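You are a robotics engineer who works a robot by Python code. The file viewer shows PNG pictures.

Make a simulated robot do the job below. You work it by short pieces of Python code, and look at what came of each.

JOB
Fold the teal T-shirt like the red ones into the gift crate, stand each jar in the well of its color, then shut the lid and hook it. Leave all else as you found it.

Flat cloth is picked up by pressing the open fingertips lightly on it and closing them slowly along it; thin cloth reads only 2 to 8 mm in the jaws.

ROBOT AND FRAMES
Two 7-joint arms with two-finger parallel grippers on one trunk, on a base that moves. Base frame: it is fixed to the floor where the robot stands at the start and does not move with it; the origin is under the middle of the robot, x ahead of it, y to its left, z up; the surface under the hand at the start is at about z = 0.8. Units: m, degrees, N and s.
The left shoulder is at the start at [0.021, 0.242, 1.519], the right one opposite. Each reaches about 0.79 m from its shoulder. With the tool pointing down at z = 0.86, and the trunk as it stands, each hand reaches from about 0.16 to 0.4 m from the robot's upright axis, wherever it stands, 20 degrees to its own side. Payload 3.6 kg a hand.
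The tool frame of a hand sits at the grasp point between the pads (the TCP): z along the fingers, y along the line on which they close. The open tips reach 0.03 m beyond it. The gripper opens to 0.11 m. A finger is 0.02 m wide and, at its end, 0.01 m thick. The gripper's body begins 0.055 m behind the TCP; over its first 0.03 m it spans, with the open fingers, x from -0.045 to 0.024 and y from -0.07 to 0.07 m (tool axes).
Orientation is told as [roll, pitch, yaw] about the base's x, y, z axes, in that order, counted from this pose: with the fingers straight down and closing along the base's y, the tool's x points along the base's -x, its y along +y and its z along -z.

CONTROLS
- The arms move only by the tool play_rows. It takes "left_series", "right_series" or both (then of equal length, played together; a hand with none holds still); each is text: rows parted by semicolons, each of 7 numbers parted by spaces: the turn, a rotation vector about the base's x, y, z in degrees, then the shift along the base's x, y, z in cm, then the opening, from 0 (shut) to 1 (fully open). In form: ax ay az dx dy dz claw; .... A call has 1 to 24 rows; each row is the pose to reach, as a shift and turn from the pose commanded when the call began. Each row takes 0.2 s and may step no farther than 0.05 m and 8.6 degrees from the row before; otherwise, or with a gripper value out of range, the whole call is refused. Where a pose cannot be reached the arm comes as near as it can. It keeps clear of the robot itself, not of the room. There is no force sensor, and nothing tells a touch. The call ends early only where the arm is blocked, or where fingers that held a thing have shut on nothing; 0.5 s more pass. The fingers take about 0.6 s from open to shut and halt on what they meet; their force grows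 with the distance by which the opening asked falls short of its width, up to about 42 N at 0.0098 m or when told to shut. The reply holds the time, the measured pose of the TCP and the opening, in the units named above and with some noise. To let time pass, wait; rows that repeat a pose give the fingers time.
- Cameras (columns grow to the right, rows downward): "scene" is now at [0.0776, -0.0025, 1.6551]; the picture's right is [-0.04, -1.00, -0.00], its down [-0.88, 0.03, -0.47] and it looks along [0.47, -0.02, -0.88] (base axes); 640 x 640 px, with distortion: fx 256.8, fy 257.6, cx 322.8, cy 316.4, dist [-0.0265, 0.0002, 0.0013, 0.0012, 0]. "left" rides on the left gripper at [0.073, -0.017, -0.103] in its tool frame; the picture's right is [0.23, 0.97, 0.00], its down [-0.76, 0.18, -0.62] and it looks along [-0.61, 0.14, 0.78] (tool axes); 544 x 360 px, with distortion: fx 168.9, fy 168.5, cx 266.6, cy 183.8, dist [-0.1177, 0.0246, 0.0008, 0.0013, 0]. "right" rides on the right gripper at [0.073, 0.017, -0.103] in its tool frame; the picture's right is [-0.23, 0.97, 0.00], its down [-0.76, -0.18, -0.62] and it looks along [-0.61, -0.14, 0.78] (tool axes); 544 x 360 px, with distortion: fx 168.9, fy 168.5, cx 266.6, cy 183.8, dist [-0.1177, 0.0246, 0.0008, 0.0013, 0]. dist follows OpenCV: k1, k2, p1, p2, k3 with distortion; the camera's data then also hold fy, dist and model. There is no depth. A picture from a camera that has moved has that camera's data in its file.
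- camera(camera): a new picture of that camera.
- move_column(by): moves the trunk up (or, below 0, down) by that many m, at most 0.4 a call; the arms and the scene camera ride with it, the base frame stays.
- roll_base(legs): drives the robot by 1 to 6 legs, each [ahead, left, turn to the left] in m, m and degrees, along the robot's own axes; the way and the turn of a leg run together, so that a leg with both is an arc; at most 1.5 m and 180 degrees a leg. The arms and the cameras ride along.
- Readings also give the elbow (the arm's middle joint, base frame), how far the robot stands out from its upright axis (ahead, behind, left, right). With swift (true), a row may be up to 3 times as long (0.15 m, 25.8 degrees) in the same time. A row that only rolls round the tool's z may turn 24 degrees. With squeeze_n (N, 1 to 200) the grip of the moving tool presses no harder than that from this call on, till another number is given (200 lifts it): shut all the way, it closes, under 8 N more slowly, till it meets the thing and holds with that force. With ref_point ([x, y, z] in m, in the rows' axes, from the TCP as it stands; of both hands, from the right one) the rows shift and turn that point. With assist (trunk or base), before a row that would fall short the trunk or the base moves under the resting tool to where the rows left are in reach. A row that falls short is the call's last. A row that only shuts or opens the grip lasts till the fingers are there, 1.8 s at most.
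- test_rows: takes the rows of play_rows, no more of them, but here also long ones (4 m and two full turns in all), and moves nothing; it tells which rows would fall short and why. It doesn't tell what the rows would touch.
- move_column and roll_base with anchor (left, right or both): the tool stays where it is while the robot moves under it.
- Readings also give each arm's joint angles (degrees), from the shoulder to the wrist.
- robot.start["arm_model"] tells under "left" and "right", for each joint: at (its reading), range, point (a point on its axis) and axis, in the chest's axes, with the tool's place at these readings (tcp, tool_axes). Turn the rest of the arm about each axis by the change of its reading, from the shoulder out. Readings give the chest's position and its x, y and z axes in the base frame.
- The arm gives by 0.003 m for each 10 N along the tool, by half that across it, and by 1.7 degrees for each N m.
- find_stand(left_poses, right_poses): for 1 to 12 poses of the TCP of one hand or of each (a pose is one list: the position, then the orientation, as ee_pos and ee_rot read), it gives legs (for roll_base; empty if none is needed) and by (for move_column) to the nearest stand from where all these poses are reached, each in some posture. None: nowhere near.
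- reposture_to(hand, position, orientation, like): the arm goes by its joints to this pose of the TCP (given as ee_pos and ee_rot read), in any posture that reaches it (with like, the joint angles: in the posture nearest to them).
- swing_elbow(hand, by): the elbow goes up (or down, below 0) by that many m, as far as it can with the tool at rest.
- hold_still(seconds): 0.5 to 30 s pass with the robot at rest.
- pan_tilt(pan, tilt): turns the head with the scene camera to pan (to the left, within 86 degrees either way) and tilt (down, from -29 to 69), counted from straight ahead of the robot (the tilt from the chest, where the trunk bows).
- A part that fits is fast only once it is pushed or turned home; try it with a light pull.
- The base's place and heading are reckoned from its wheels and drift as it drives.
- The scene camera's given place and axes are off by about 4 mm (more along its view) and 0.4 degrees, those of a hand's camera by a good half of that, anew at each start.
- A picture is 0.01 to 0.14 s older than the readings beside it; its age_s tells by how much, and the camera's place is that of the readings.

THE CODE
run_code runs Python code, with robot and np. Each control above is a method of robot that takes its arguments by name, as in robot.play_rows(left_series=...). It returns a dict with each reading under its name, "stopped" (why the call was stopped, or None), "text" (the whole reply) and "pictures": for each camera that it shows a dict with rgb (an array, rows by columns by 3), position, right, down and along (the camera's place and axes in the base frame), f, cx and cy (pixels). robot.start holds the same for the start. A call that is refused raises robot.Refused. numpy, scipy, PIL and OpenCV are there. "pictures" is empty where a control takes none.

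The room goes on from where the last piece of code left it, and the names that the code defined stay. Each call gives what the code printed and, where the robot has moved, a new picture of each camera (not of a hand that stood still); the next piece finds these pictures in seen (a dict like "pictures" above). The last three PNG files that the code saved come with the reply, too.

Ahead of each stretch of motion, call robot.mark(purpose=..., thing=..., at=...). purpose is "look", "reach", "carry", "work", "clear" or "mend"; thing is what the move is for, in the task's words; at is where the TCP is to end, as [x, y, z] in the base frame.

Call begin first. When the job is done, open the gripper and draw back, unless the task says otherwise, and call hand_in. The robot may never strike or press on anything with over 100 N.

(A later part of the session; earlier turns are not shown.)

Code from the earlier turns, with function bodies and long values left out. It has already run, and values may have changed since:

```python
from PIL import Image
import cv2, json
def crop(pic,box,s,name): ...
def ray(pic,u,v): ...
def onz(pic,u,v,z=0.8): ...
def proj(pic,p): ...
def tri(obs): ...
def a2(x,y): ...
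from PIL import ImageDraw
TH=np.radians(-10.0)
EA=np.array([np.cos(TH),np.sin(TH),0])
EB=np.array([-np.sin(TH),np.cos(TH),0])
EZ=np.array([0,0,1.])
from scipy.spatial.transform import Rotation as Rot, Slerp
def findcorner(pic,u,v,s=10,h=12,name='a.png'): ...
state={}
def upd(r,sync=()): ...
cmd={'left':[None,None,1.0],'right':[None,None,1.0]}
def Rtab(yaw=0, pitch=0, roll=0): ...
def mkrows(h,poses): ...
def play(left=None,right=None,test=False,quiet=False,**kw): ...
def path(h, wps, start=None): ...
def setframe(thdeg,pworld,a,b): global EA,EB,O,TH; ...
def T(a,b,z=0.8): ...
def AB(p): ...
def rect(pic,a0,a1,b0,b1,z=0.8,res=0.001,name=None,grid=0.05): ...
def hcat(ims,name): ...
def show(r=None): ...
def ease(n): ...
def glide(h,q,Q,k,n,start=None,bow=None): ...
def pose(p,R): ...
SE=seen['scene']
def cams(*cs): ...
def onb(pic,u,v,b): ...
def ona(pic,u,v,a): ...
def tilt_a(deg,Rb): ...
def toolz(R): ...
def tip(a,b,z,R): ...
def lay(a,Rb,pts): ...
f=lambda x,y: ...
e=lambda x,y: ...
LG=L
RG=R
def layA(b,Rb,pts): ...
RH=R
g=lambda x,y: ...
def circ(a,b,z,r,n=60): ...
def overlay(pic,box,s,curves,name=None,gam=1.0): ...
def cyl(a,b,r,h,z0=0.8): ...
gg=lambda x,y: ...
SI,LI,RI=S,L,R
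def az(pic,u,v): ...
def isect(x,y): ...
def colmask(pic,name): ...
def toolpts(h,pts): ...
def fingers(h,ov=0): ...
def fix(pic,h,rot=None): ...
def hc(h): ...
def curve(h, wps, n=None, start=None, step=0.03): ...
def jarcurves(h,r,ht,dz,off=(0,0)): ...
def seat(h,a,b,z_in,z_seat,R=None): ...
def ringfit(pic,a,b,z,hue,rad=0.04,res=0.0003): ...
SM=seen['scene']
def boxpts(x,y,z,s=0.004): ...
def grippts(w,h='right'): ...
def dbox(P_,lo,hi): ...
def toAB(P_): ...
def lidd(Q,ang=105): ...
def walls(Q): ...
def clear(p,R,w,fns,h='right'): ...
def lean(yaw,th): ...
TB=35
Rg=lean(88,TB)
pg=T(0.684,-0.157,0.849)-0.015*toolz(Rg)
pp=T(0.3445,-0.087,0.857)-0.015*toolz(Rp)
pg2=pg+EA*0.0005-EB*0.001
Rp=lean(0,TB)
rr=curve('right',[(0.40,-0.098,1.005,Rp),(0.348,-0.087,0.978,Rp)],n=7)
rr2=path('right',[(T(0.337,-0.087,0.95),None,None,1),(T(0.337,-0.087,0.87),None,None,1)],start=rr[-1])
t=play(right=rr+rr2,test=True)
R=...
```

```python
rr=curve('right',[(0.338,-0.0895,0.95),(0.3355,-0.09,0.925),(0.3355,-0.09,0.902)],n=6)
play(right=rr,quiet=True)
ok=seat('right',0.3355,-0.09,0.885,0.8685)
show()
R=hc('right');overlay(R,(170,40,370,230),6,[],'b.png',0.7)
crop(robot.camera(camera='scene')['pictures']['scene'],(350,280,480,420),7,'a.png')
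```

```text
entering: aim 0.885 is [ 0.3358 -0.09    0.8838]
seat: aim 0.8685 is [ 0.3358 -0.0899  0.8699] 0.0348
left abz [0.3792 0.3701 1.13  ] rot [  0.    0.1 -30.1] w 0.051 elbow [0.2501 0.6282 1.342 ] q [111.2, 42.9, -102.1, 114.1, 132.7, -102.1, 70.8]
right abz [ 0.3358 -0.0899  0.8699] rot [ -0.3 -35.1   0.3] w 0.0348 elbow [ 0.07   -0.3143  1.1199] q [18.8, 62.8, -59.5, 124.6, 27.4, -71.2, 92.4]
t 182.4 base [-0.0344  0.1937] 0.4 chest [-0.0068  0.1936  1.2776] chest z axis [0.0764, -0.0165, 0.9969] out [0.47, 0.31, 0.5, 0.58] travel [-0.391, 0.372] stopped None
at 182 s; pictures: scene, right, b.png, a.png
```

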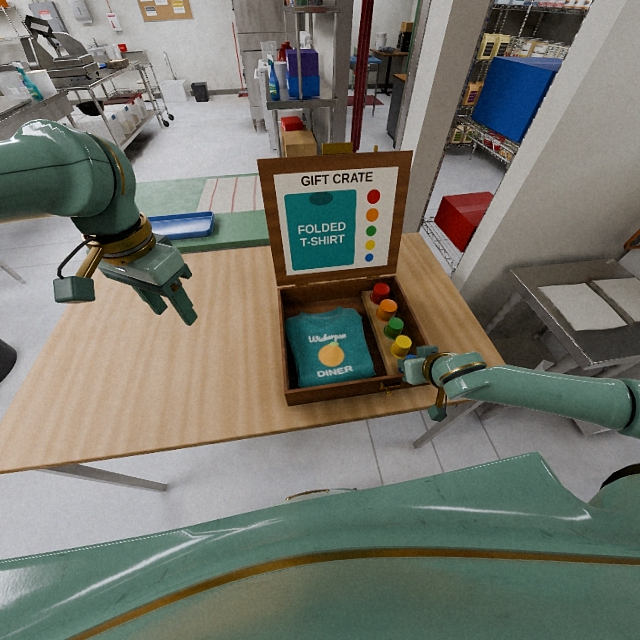

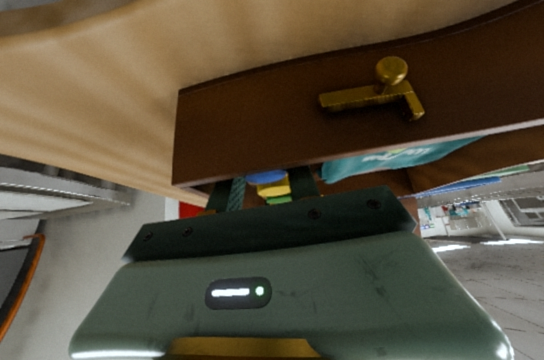

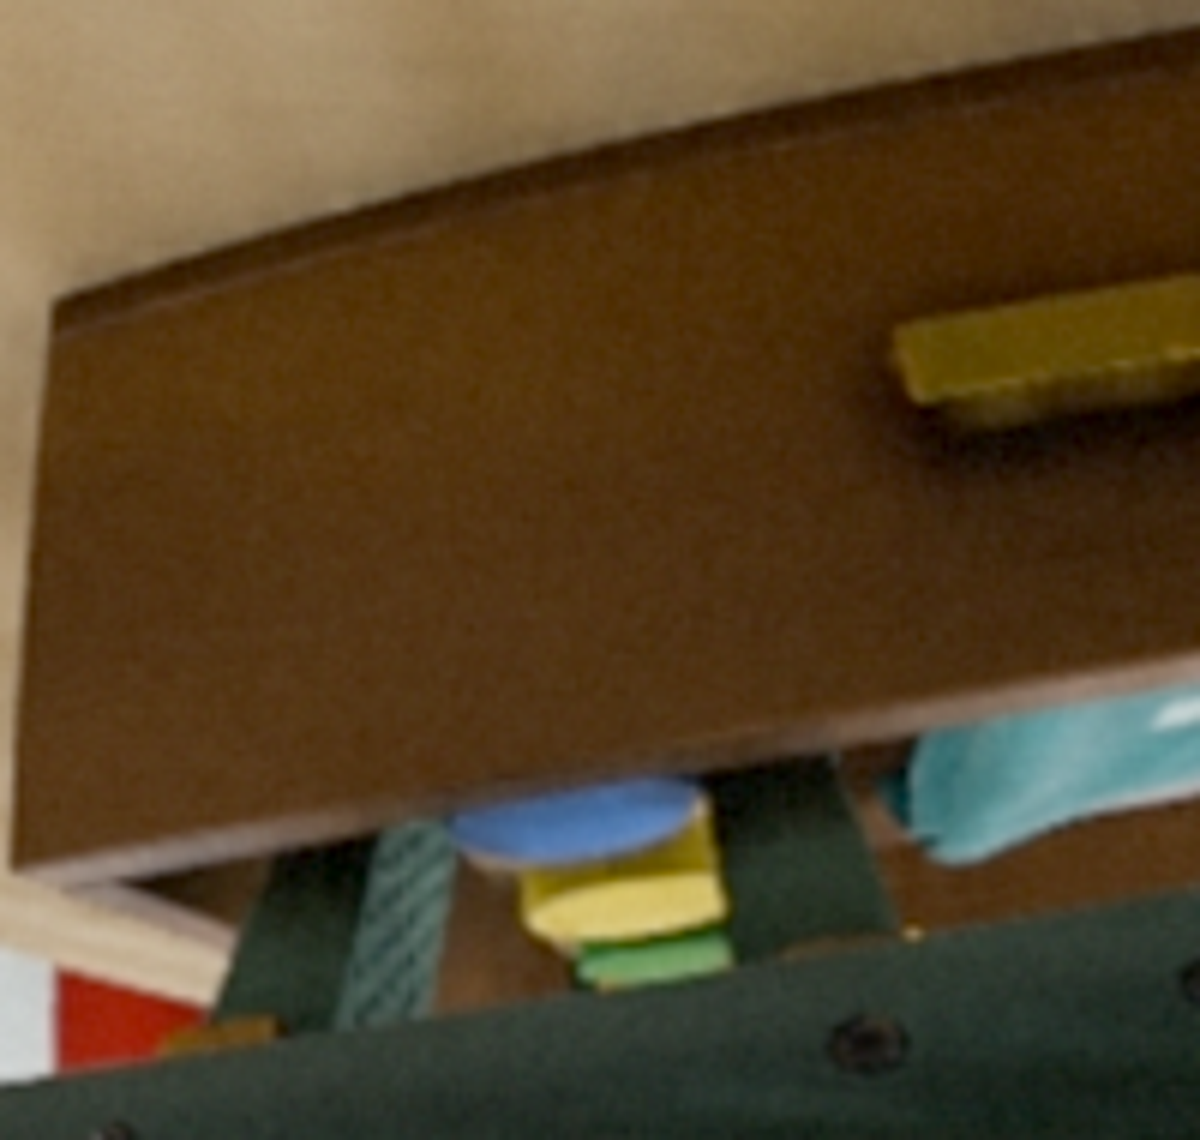

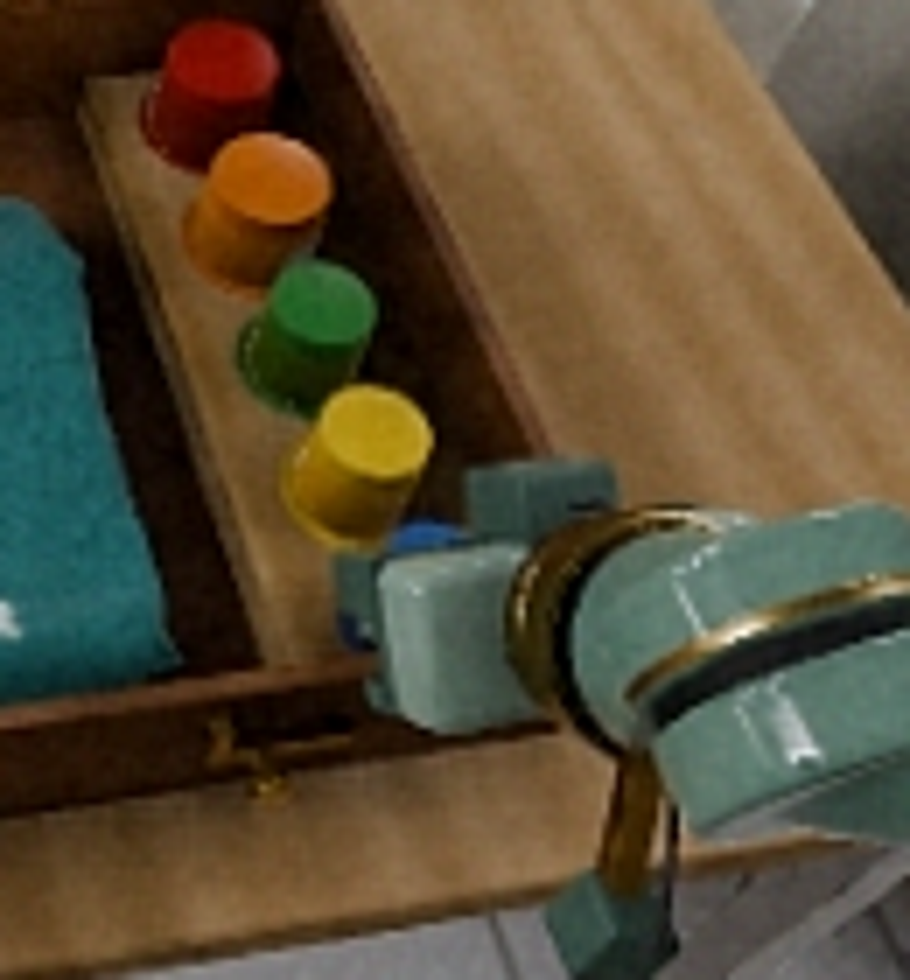

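```python
RN=R;SN=robot.camera(camera='scene')['pictures']['scene']
def rectgen(pic,o,ux,uy,w,h,res,gam=0.7):
    xs=np.arange(0,w,res);ys=np.arange(0,h,res);X_,Y_=np.meshgrid(xs,ys)
    pts=o+X_.reshape(-1,1)*ux+Y_.reshape(-1,1)*uy
    p=pts-pic['position'];X=p@pic['right'];Y=p@pic['down'];Z=p@pic['along']
    x=X/Z;y=Y/Z;r2=x*x+y*y;k1,k2,p1,p2,k3=pic['dist'];f=1+k1*r2+k2*r2**2
    u=pic['f']*(x*f+2*p1*x*y+p2*(r2+2*x*x))+pic['cx'];v=pic['fy']*(y*f+p1*(r2+2*y*y)+2*p2*x*y)+pic['cy'];u[Z<0.01]=-10
    arr=np.clip((pic['rgb']/255.)**gam*255,0,255).astype(np.uint8)
    return Image.fromarray(cv2.remap(arr,u.reshape(X_.shape).astype(np.float32),v.reshape(X_.shape).astype(np.float32),cv2.INTER_CUBIC))
def front(pic,a,b0=-0.16,b1=0.1,z0=0.79,z1=0.91,res=0.0002,grid=0.01):
    im=rectgen(pic,T(a,b1,z1),-EB,-EZ,b1-b0,z1-z0,res);d=ImageDraw.Draw(im,'RGBA')
    for b in np.arange(np.ceil(b0/grid)*grid,b1,grid):
        xx=(b1-b)/res;d.line([(xx,0),(xx,im.height)],fill=(255,255,255,60));d.text((xx+2,2),'%.2f'%b,fill=(255,255,0,255))
    for z in np.arange(np.ceil(z0/grid)*grid,z1,grid):
        yy=(z1-z)/res;d.line([(0,yy),(im.width,yy)],fill=(255,255,255,60));d.text((2,yy),'%.2f'%z,fill=(255,255,0,255))
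    return im
front(RN,0.305).save('a.png')
overlay(RN,(300,45,440,135),10,[],'b.png',0.6)
hcat([overlay(SN,(310,130,390,170),10,[],gam=0.7),overlay(SM,(265,65,365,105),7,[],gam=0.7)],'c.png')
print('knob',tri([(RN,391.5,71),(fix(RH,'right',Rot.from_euler('z',TH)*Rtab(0).inv()*Rtab(89.5) and (Rot.from_rotvec(EB*np.radians(-9))*Rtab(89.5)).as_euler('xyz',degrees=True)),374.3,102)]))
```

```text
knob (array([ 0.2379, -0.0662,  0.8485]), [0.0005543603934308951, 0.0005543603934309814])
at 182 s; pictures: a.png, b.png, c.png
```

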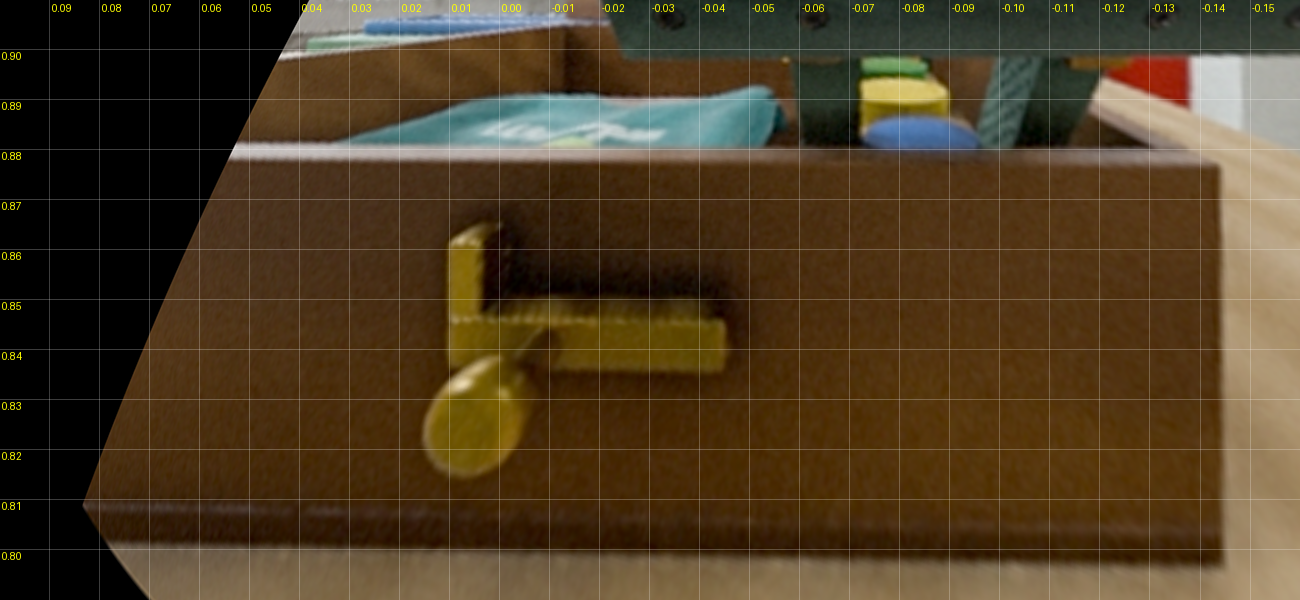

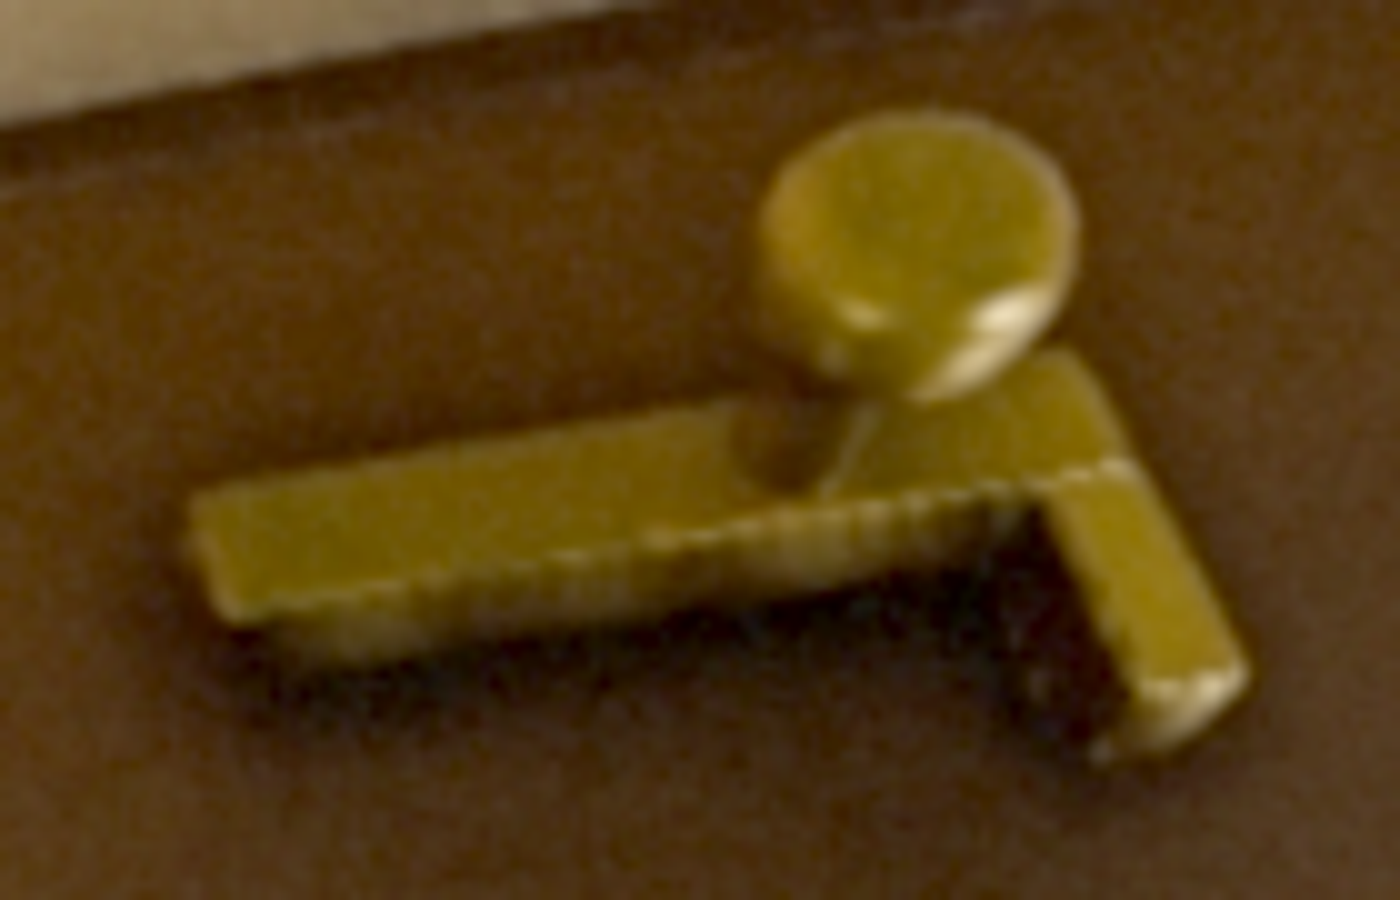

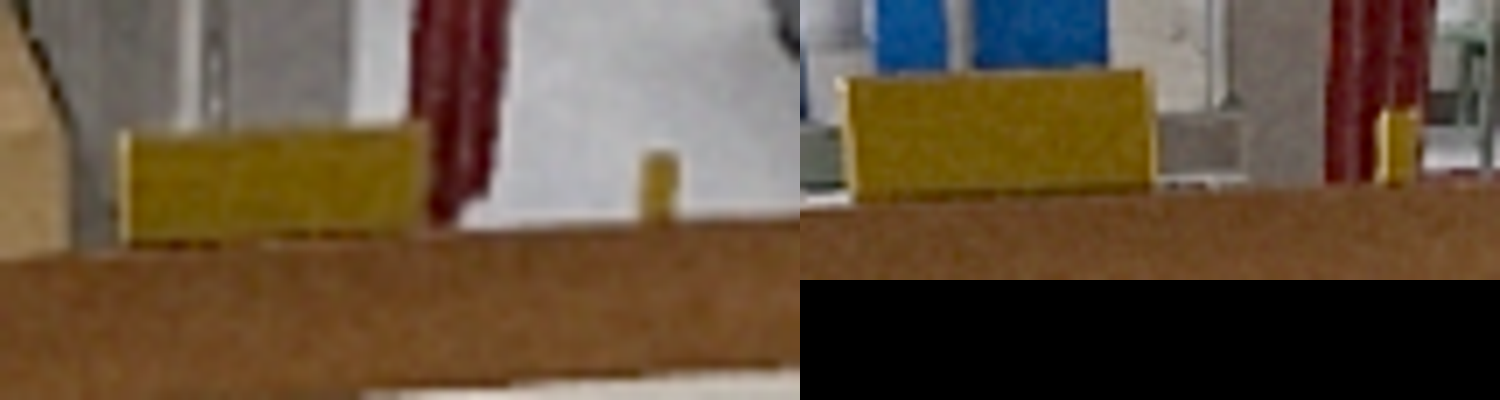

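```python
print('knob',AB([0.2379,-0.0662,0.8485]))
n_=lambda x,y:(310+x/10-.5,130+y/10-.5);m_=lambda x,y:(265+(x-800)/7-.5,65+y/7-.5)
for k,p1,p2 in(('tabTL',(125,132),(843,77)),('tabTR',(424,121),(1148,69)),('tabBL',(127,246),(853,198)),('tabBR',(420,228),(1153,186)),('pin',(661,152),(1400,109))):
    p,e_=tri([(SN,*n_(*p1)),(SM,*m_(*p2))]);print(k,AB(p),np.round(e_,4), ona(SN,*n_(*p1),0.735),ona(SM,*m_(*p2),0.735))
def lidpts(ang,r,b,t=0,hinge=(0.637,0.88)):
    c,s=-np.cos(np.radians(ang)),np.sin(np.radians(ang))
    return T(hinge[0]+r*c+t*s,b,hinge[1]+r*s-t*c)
def lidrect(ang,r0,r1,b0,b1,t=0,**k): return np.array([lidpts(ang,r,b,t,**k) for r,b in((r0,b0),(r1,b0),(r1,b1),(r0,b1),(r0,b0))])
cs=[lidrect(105,0.004,0.328,-0.142,0.226),lidrect(105,0.328,0.358,0.006,0.078,0.004)]
hcat([overlay(SN,(240,130,430,300),4,cs,gam=0.7),overlay(SM,(165,60,420,300),2.8,cs,gam=0.7)],'a.png')
hcat([overlay(RG,(0,100,220,290),4,cs,gam=0.7),overlay(LG,(400,130,530,230),5,cs,gam=0.7)],'b.png')
```

```text
knob [ 0.2847 -0.013   0.8485]
tabTL [0.7274 0.0726 1.2174] [0.0002 0.0002] [0.735  0.0712 1.2151] [0.735  0.0726 1.2162]
tabTR [0.722  0.0058 1.2176] [0.0004 0.0004] [0.735  0.0019 1.2136] [0.735  0.0043 1.2155]
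tabBL [0.7169 0.0738 1.1982] [0.0001 0.0001] [0.735  0.0707 1.1916] [0.735  0.0734 1.1949]
tabBR [0.7159 0.0063 1.1981] [0.0001 0.0001] [0.735  0.0009 1.1913] [0.735  0.0036 1.1945]
pin [ 0.7215 -0.0511  1.209 ] [0.0002 0.0002] [ 0.735  -0.0559  1.2043] [ 0.735  -0.0547  1.207 ]
at 182 s; pictures: a.png, b.png
```

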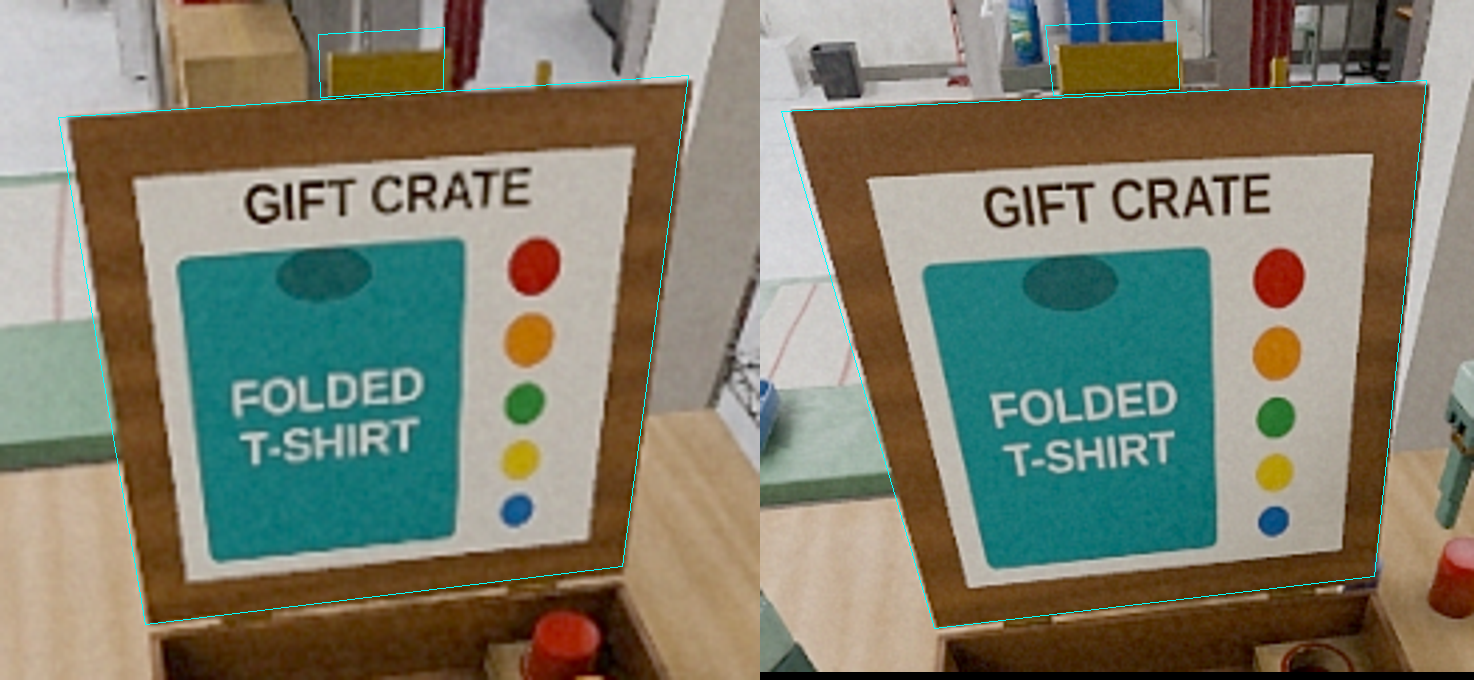

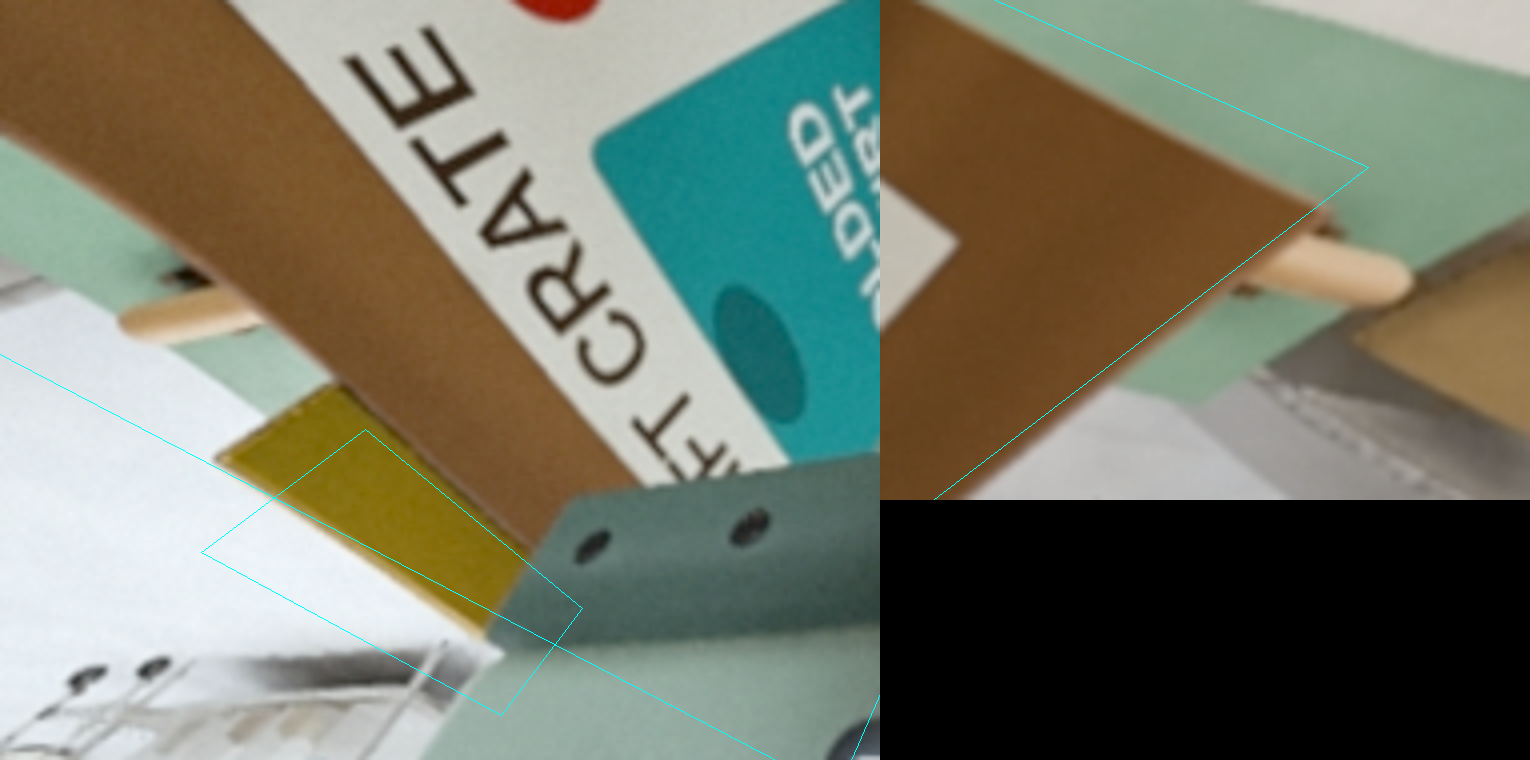

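```python
robot.mark(purpose="clear",thing="blue jar",at=list(T(0.338,-0.09,0.95)))
rr=[(T(0.3355,-0.09,0.870),Rp,0.0),(T(0.3355,-0.09,0.870),Rp,0.40)]
rr+=curve('right',[(0.3355,-0.09,0.90),(0.345,-0.09,0.955,None,0.5)],n=5,start=rr[-1])
play(right=rr,quiet=True)
robot.mark(purpose="reach",thing="lid",at=list(T(0.70,0.035,1.25)))
upd(robot.move_column(by=0.16),('left','right'))
upd(robot.roll_base(legs=[[0.06,0.035,0]]),('left','right'));show()
S,=cams('scene');SO=S;R=hc('right')
overlay(S,(250,170,470,440),5,[lidrect(105,0.004,0.328,-0.142,0.222),lidrect(105,0.328,0.349,0.004,0.072,0.004)],'a.png',0.7)
```

```text
left abz [0.4395 0.4034 1.2894] rot [  0.    0.1 -30.2] w 0.051 elbow [0.2944 0.6509 1.512 ] q [109.6, 40.4, -105.9, 108.5, 132.8, -99.0, 65.3]
right abz [ 0.4048 -0.0561  1.1141] rot [  0.1 -35.1   0. ] w 0.0552 elbow [ 0.1113 -0.2785  1.2821] q [14.1, 61.5, -40.8, 131.6, 47.9, -85.1, 84.2]
t 188.7 base [0.0239 0.2305] 0.1 chest [0.03   0.2278 1.4379] chest z axis [0.0141, -0.0035, 0.9999] out [0.47, 0.31, 0.49, 0.58] travel [-0.551, 0.212] stopped None
at 189 s; pictures: scene, right, left, a.png
```

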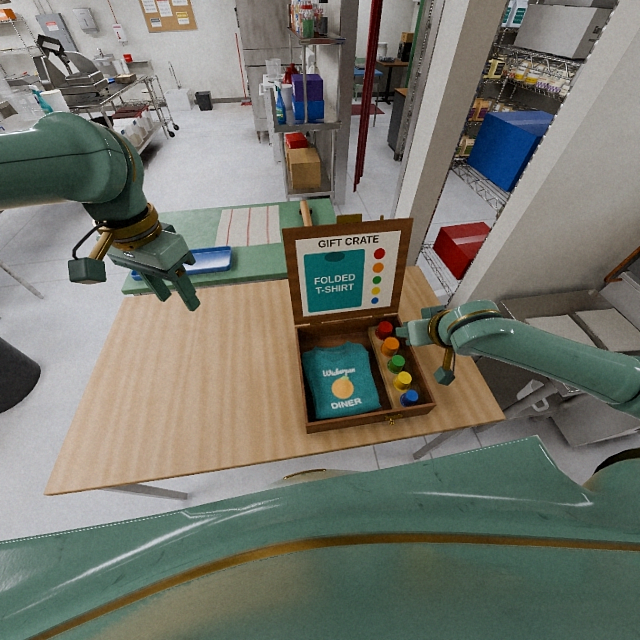

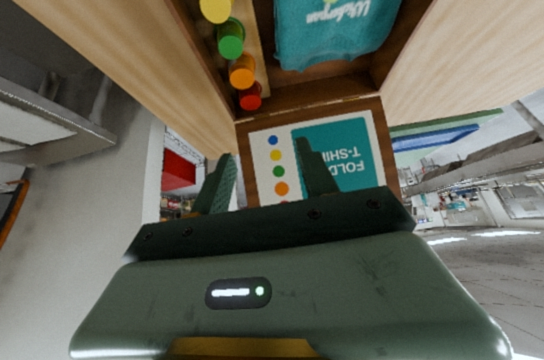

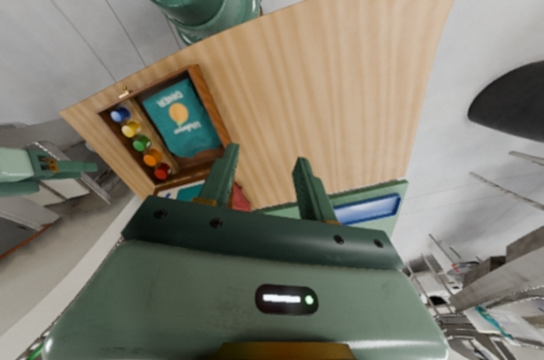

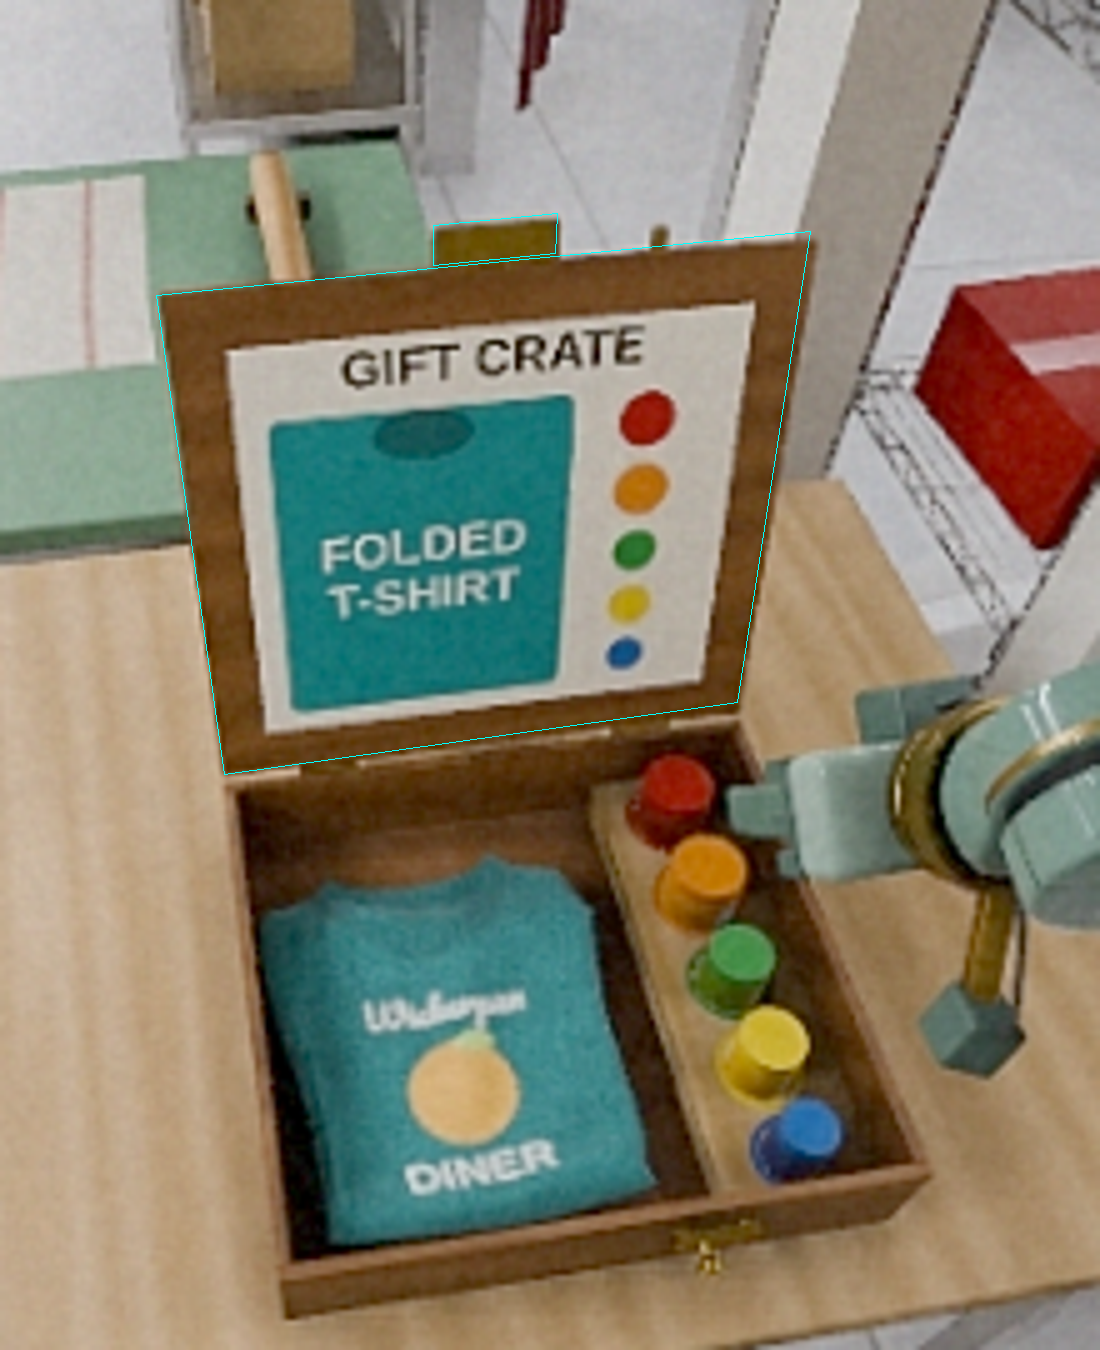

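```python
def rectg(pic,*a,gam=0.7,**k):
    q=dict(pic);q['rgb']=np.clip((pic['rgb']/255.)**gam*255,0,255).astype(np.uint8);return rect(q,*a,**k)
hcat([rectg(SO,0.3,0.63,-0.05,0.25,z=0.827,res=0.0006),rectg(SI,0.3,0.63,-0.05,0.25,z=0.827,res=0.0006),rectg(SE,0.7,1.0,-0.14,0.2,z=0.838,res=0.0006).rotate(-90,expand=True)],'a.png')
HG=np.array([0.636,0.880])
def Rcage(th,roll=90): return Rot.from_euler('z',TH)*Rot.from_euler('y',-th,degrees=True)*Rot.from_euler('z',roll,degrees=True)
def cage(phi,th,D=0.02,play_=0.008,back=0.0,b=0.035,r=0.349):
    p_,t_=np.radians(phi),np.radians(th)
    u=np.array([-np.cos(p_),np.sin(p_)]);n=np.array([np.sin(p_),np.cos(p_)])
    d=np.array([np.sin(t_),-np.cos(t_)]);e_=np.array([np.cos(t_),np.sin(t_)])
    K=HG+(r+back)*u+0.005*n;cg=-u@d;s=D*(-u@e_)/cg
    c=K+D*d+s/2*e_-0.03*d;w=abs(s)+0.009/cg+play_
    return (T(c[0],b,c[1]),Rcage(th),w/0.11)
def thof(phi): return np.interp(phi,[0,25,60,105],[55,45,35,33])
arc=[cage(p,thof(p),D=np.interp(p,[0,20,105],[0.015,0.018,0.02])) for p in np.linspace(105,0,15)]
pre=cage(105,33,play_=0.03,back=0.045)
for x in [pre]+arc[::2]: print(AB(x[0]),round(x[2]*0.11,4))
t=play(right=[pre]+arc,test=True)
```

```text
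[0.728  0.035  1.2616] 0.0657
[0.7164 0.035  1.2182] 0.0437
[0.6298 0.035  1.234 ] 0.0319
[0.5417 0.035  1.2253] 0.0243
[0.4588 0.035  1.1933] 0.0187
[0.3862 0.035  1.1397] 0.0189
[0.3301 0.035  1.0692] 0.0228
[0.2933 0.035  0.9867] 0.0264
[0.2777 0.035  0.8979] 0.0295
every row is in reach
at 189 s; pictures: scene, a.png
```

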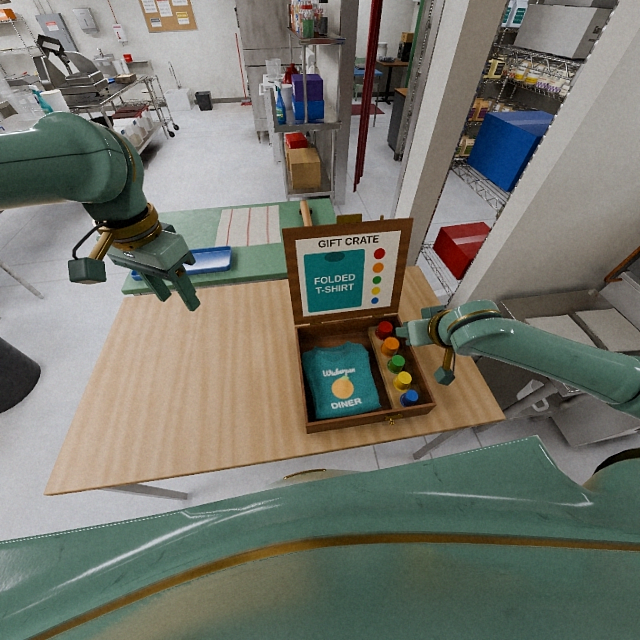

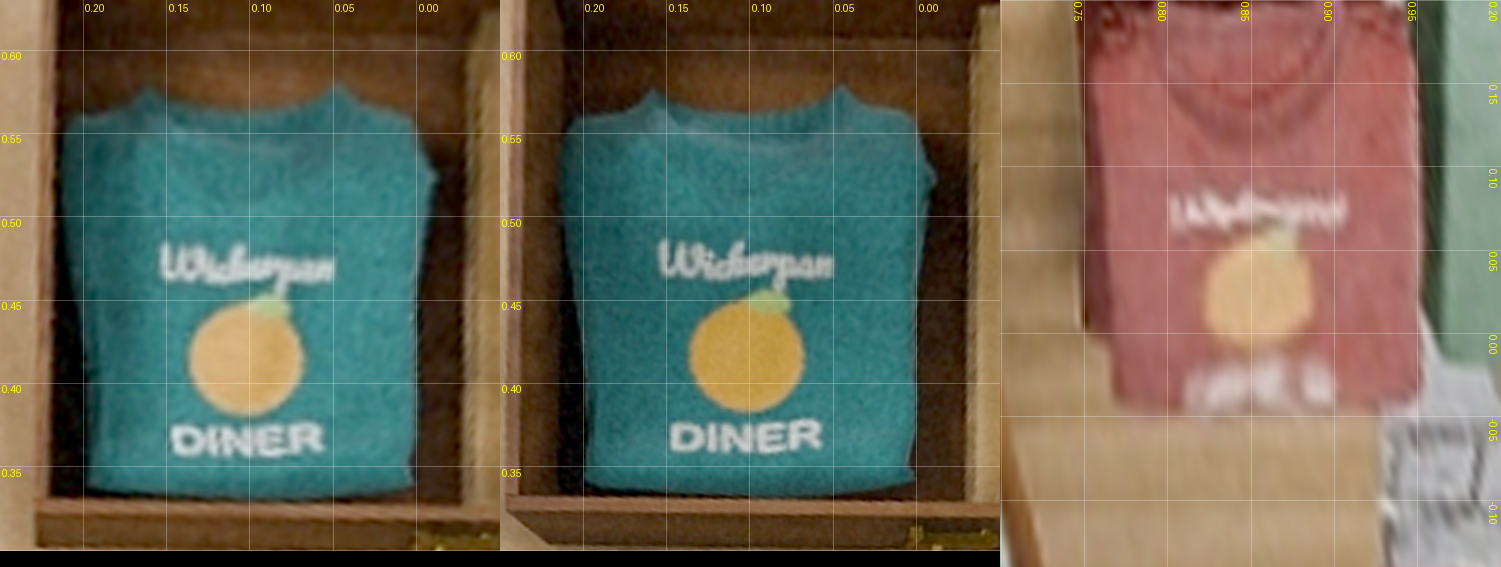

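```python
Rc=Rcage(33)
rr=curve('right',[(0.52,-0.015,1.20,Rcage(34,40),0.55),(0.64,0.028,1.262,Rcage(33,80),0.6),(0.712,0.035,1.266,Rc,0.6)],n=19)
t=play(right=rr,test=True)
if 'every row' in t['text']:
    play(right=rr)
    R=hc('right');S,=cams('scene')
    def lidbox(ang,hg=(0.636,0.88)):
        return [lidrect(ang,0.004,0.328,-0.146,0.218,0,hinge=hg),lidrect(ang,0.328,0.349,0.0,0.068,0.002,hinge=hg),lidrect(ang,0.328,0.349,0.0,0.068,0.008,hinge=hg)]
    overlay(R,(130,20,400,230),5,lidbox(105),'a.png',0.7)
    overlay(S,(290,140,420,260),8,lidbox(105),'b.png',0.7)
```

```text
every row is in reach
left abz [0.4404 0.4038 1.2891] rot [  0.    0.1 -30.2] w 0.051 elbow [0.2944 0.6509 1.512 ] q [109.6, 40.4, -106.0, 108.6, 132.8, -99.0, 65.3]
right abz [0.7126 0.0356 1.2663] rot [-33.    0.3  90.1] w 0.0642 elbow [ 0.3487 -0.0794  1.369 ] q [74.7, 16.7, -54.3, 54.7, 69.1, -89.9, -34.5]
t 192.9 base [0.0239 0.2306] 0.1 chest [0.0309 0.2285 1.4376] chest z axis [0.0149, -0.0031, 0.9999] out [0.74, 0.31, 0.49, 0.39] travel [-0.551, 0.212] stopped None
at 193 s; pictures: scene, right, a.png, b.png
```

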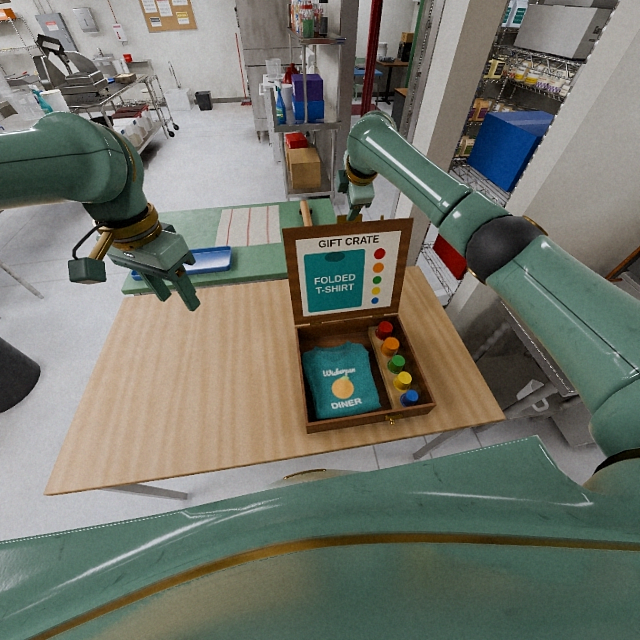

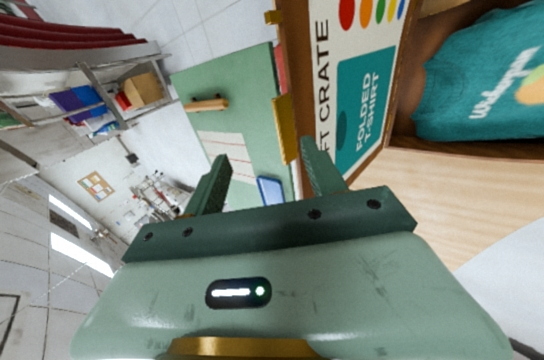

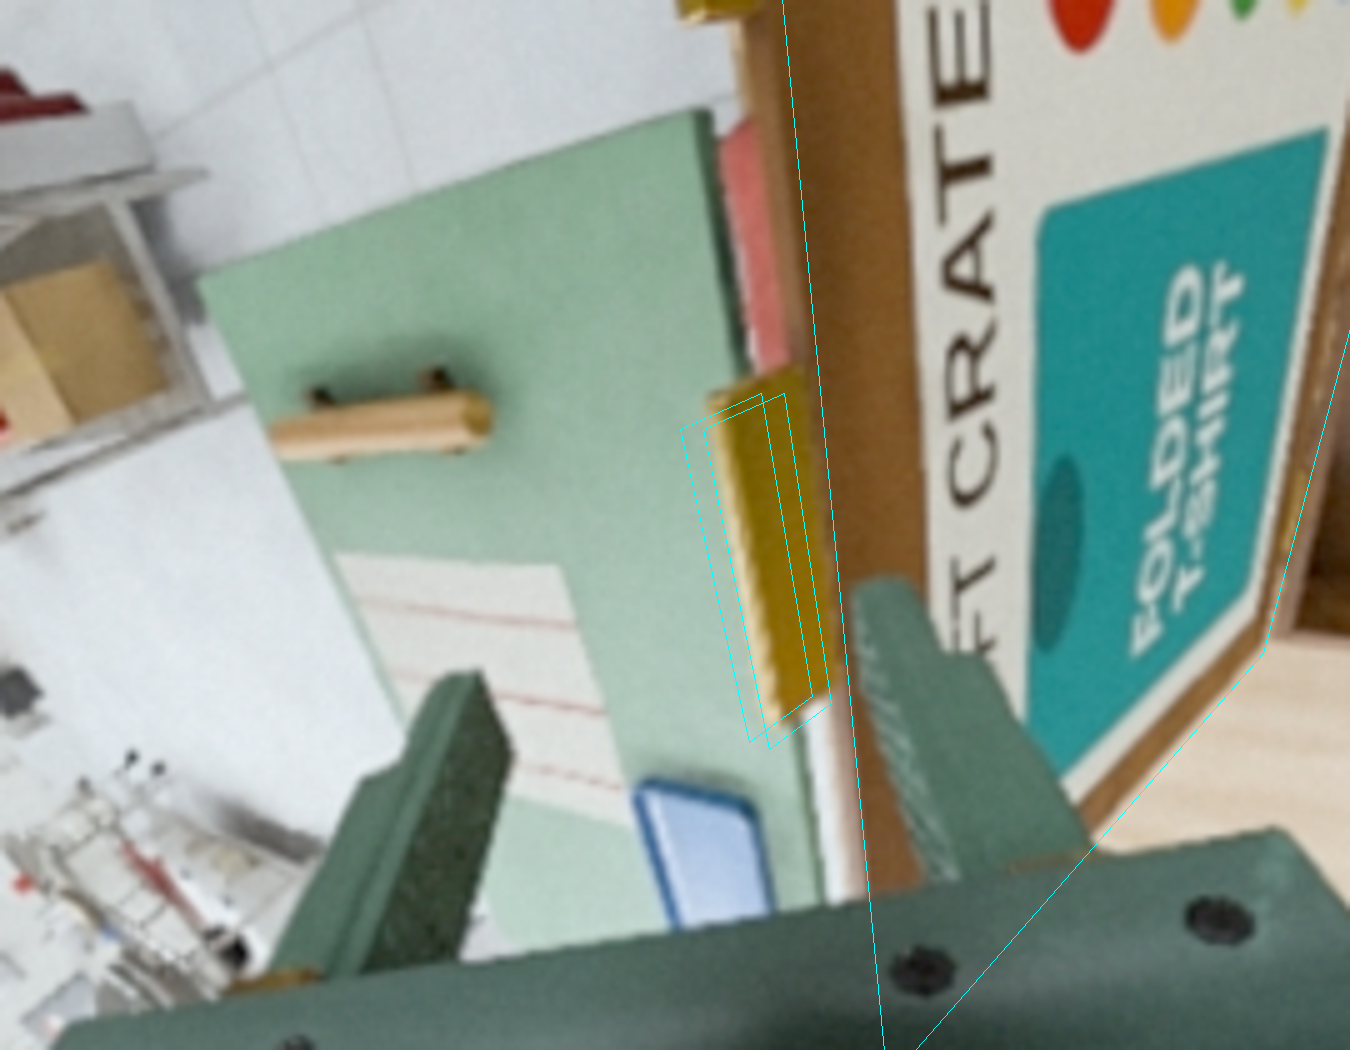

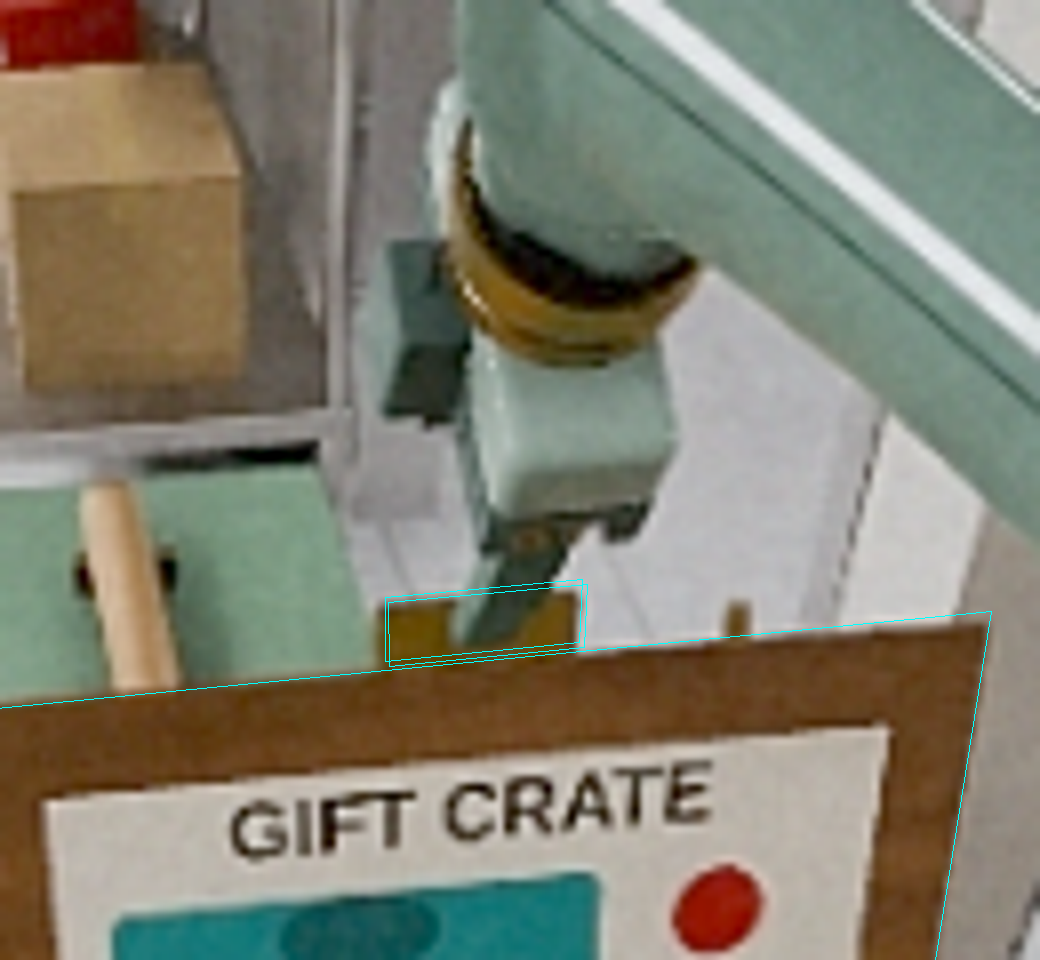

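```python
HG=np.array([0.632,0.879]);RT=0.347
def cg(phi,play_=0.008,back=0.0): return cage(phi,thof(phi),D=np.interp(phi,[0,20,105],[0.014,0.018,0.021]),play_=play_,back=back,b=0.031,r=RT)
rr=[cg(105.3,0.026,0.04),cg(105.8,0.024,0.026),cg(106,0.022,0.012),cg(106,0.018,0.003),cg(105.8,0.014)]
play(right=rr,quiet=True)
robot.mark(purpose="work",thing="lid",at=list(cg(0)[0]))
rr=[cg(p,np.interp(p,[95,105],[0.008,0.012])) for p in(104.5,102,98.5,94.5,90,85.5,81,77,74)]
play(right=rr)
R=hc('right');S,=cams('scene')
def lidbox(ang,hg=(0.632,0.879)):
    return [lidrect(ang,0.004,0.327,-0.148,0.215,0,hinge=hg),lidrect(ang,0.327,0.347,-0.003,0.065,0.002,hinge=hg),lidrect(ang,0.327,0.347,-0.003,0.065,0.007,hinge=hg)]
overlay(R,(130,20,400,230),5,lidbox(74),'a.png',0.7)
overlay(S,(250,170,470,440),4,lidbox(74),'b.png',0.7)
```

```text
left abz [0.4399 0.4037 1.2893] rot [ -0.1   0.1 -30.2] w 0.051 elbow [0.2942 0.652  1.5119] q [109.6, 40.4, -105.9, 108.5, 132.9, -99.0, 65.3]
right abz [0.5324 0.0312 1.22  ] rot [-34.5   0.1  89.9] w 0.0243 elbow [ 0.2642 -0.1975  1.302 ] q [54.6, 40.6, -55.8, 112.7, 72.6, -108.0, 0.9]
t 196.4 base [0.0238 0.2305] 0.1 chest [0.0305 0.2282 1.4377] chest z axis [0.0145, -0.0032, 0.9999] out [0.54, 0.31, 0.49, 0.5] travel [-0.551, 0.212] stopped None
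at 196 s; pictures: scene, right, a.png, b.png
```

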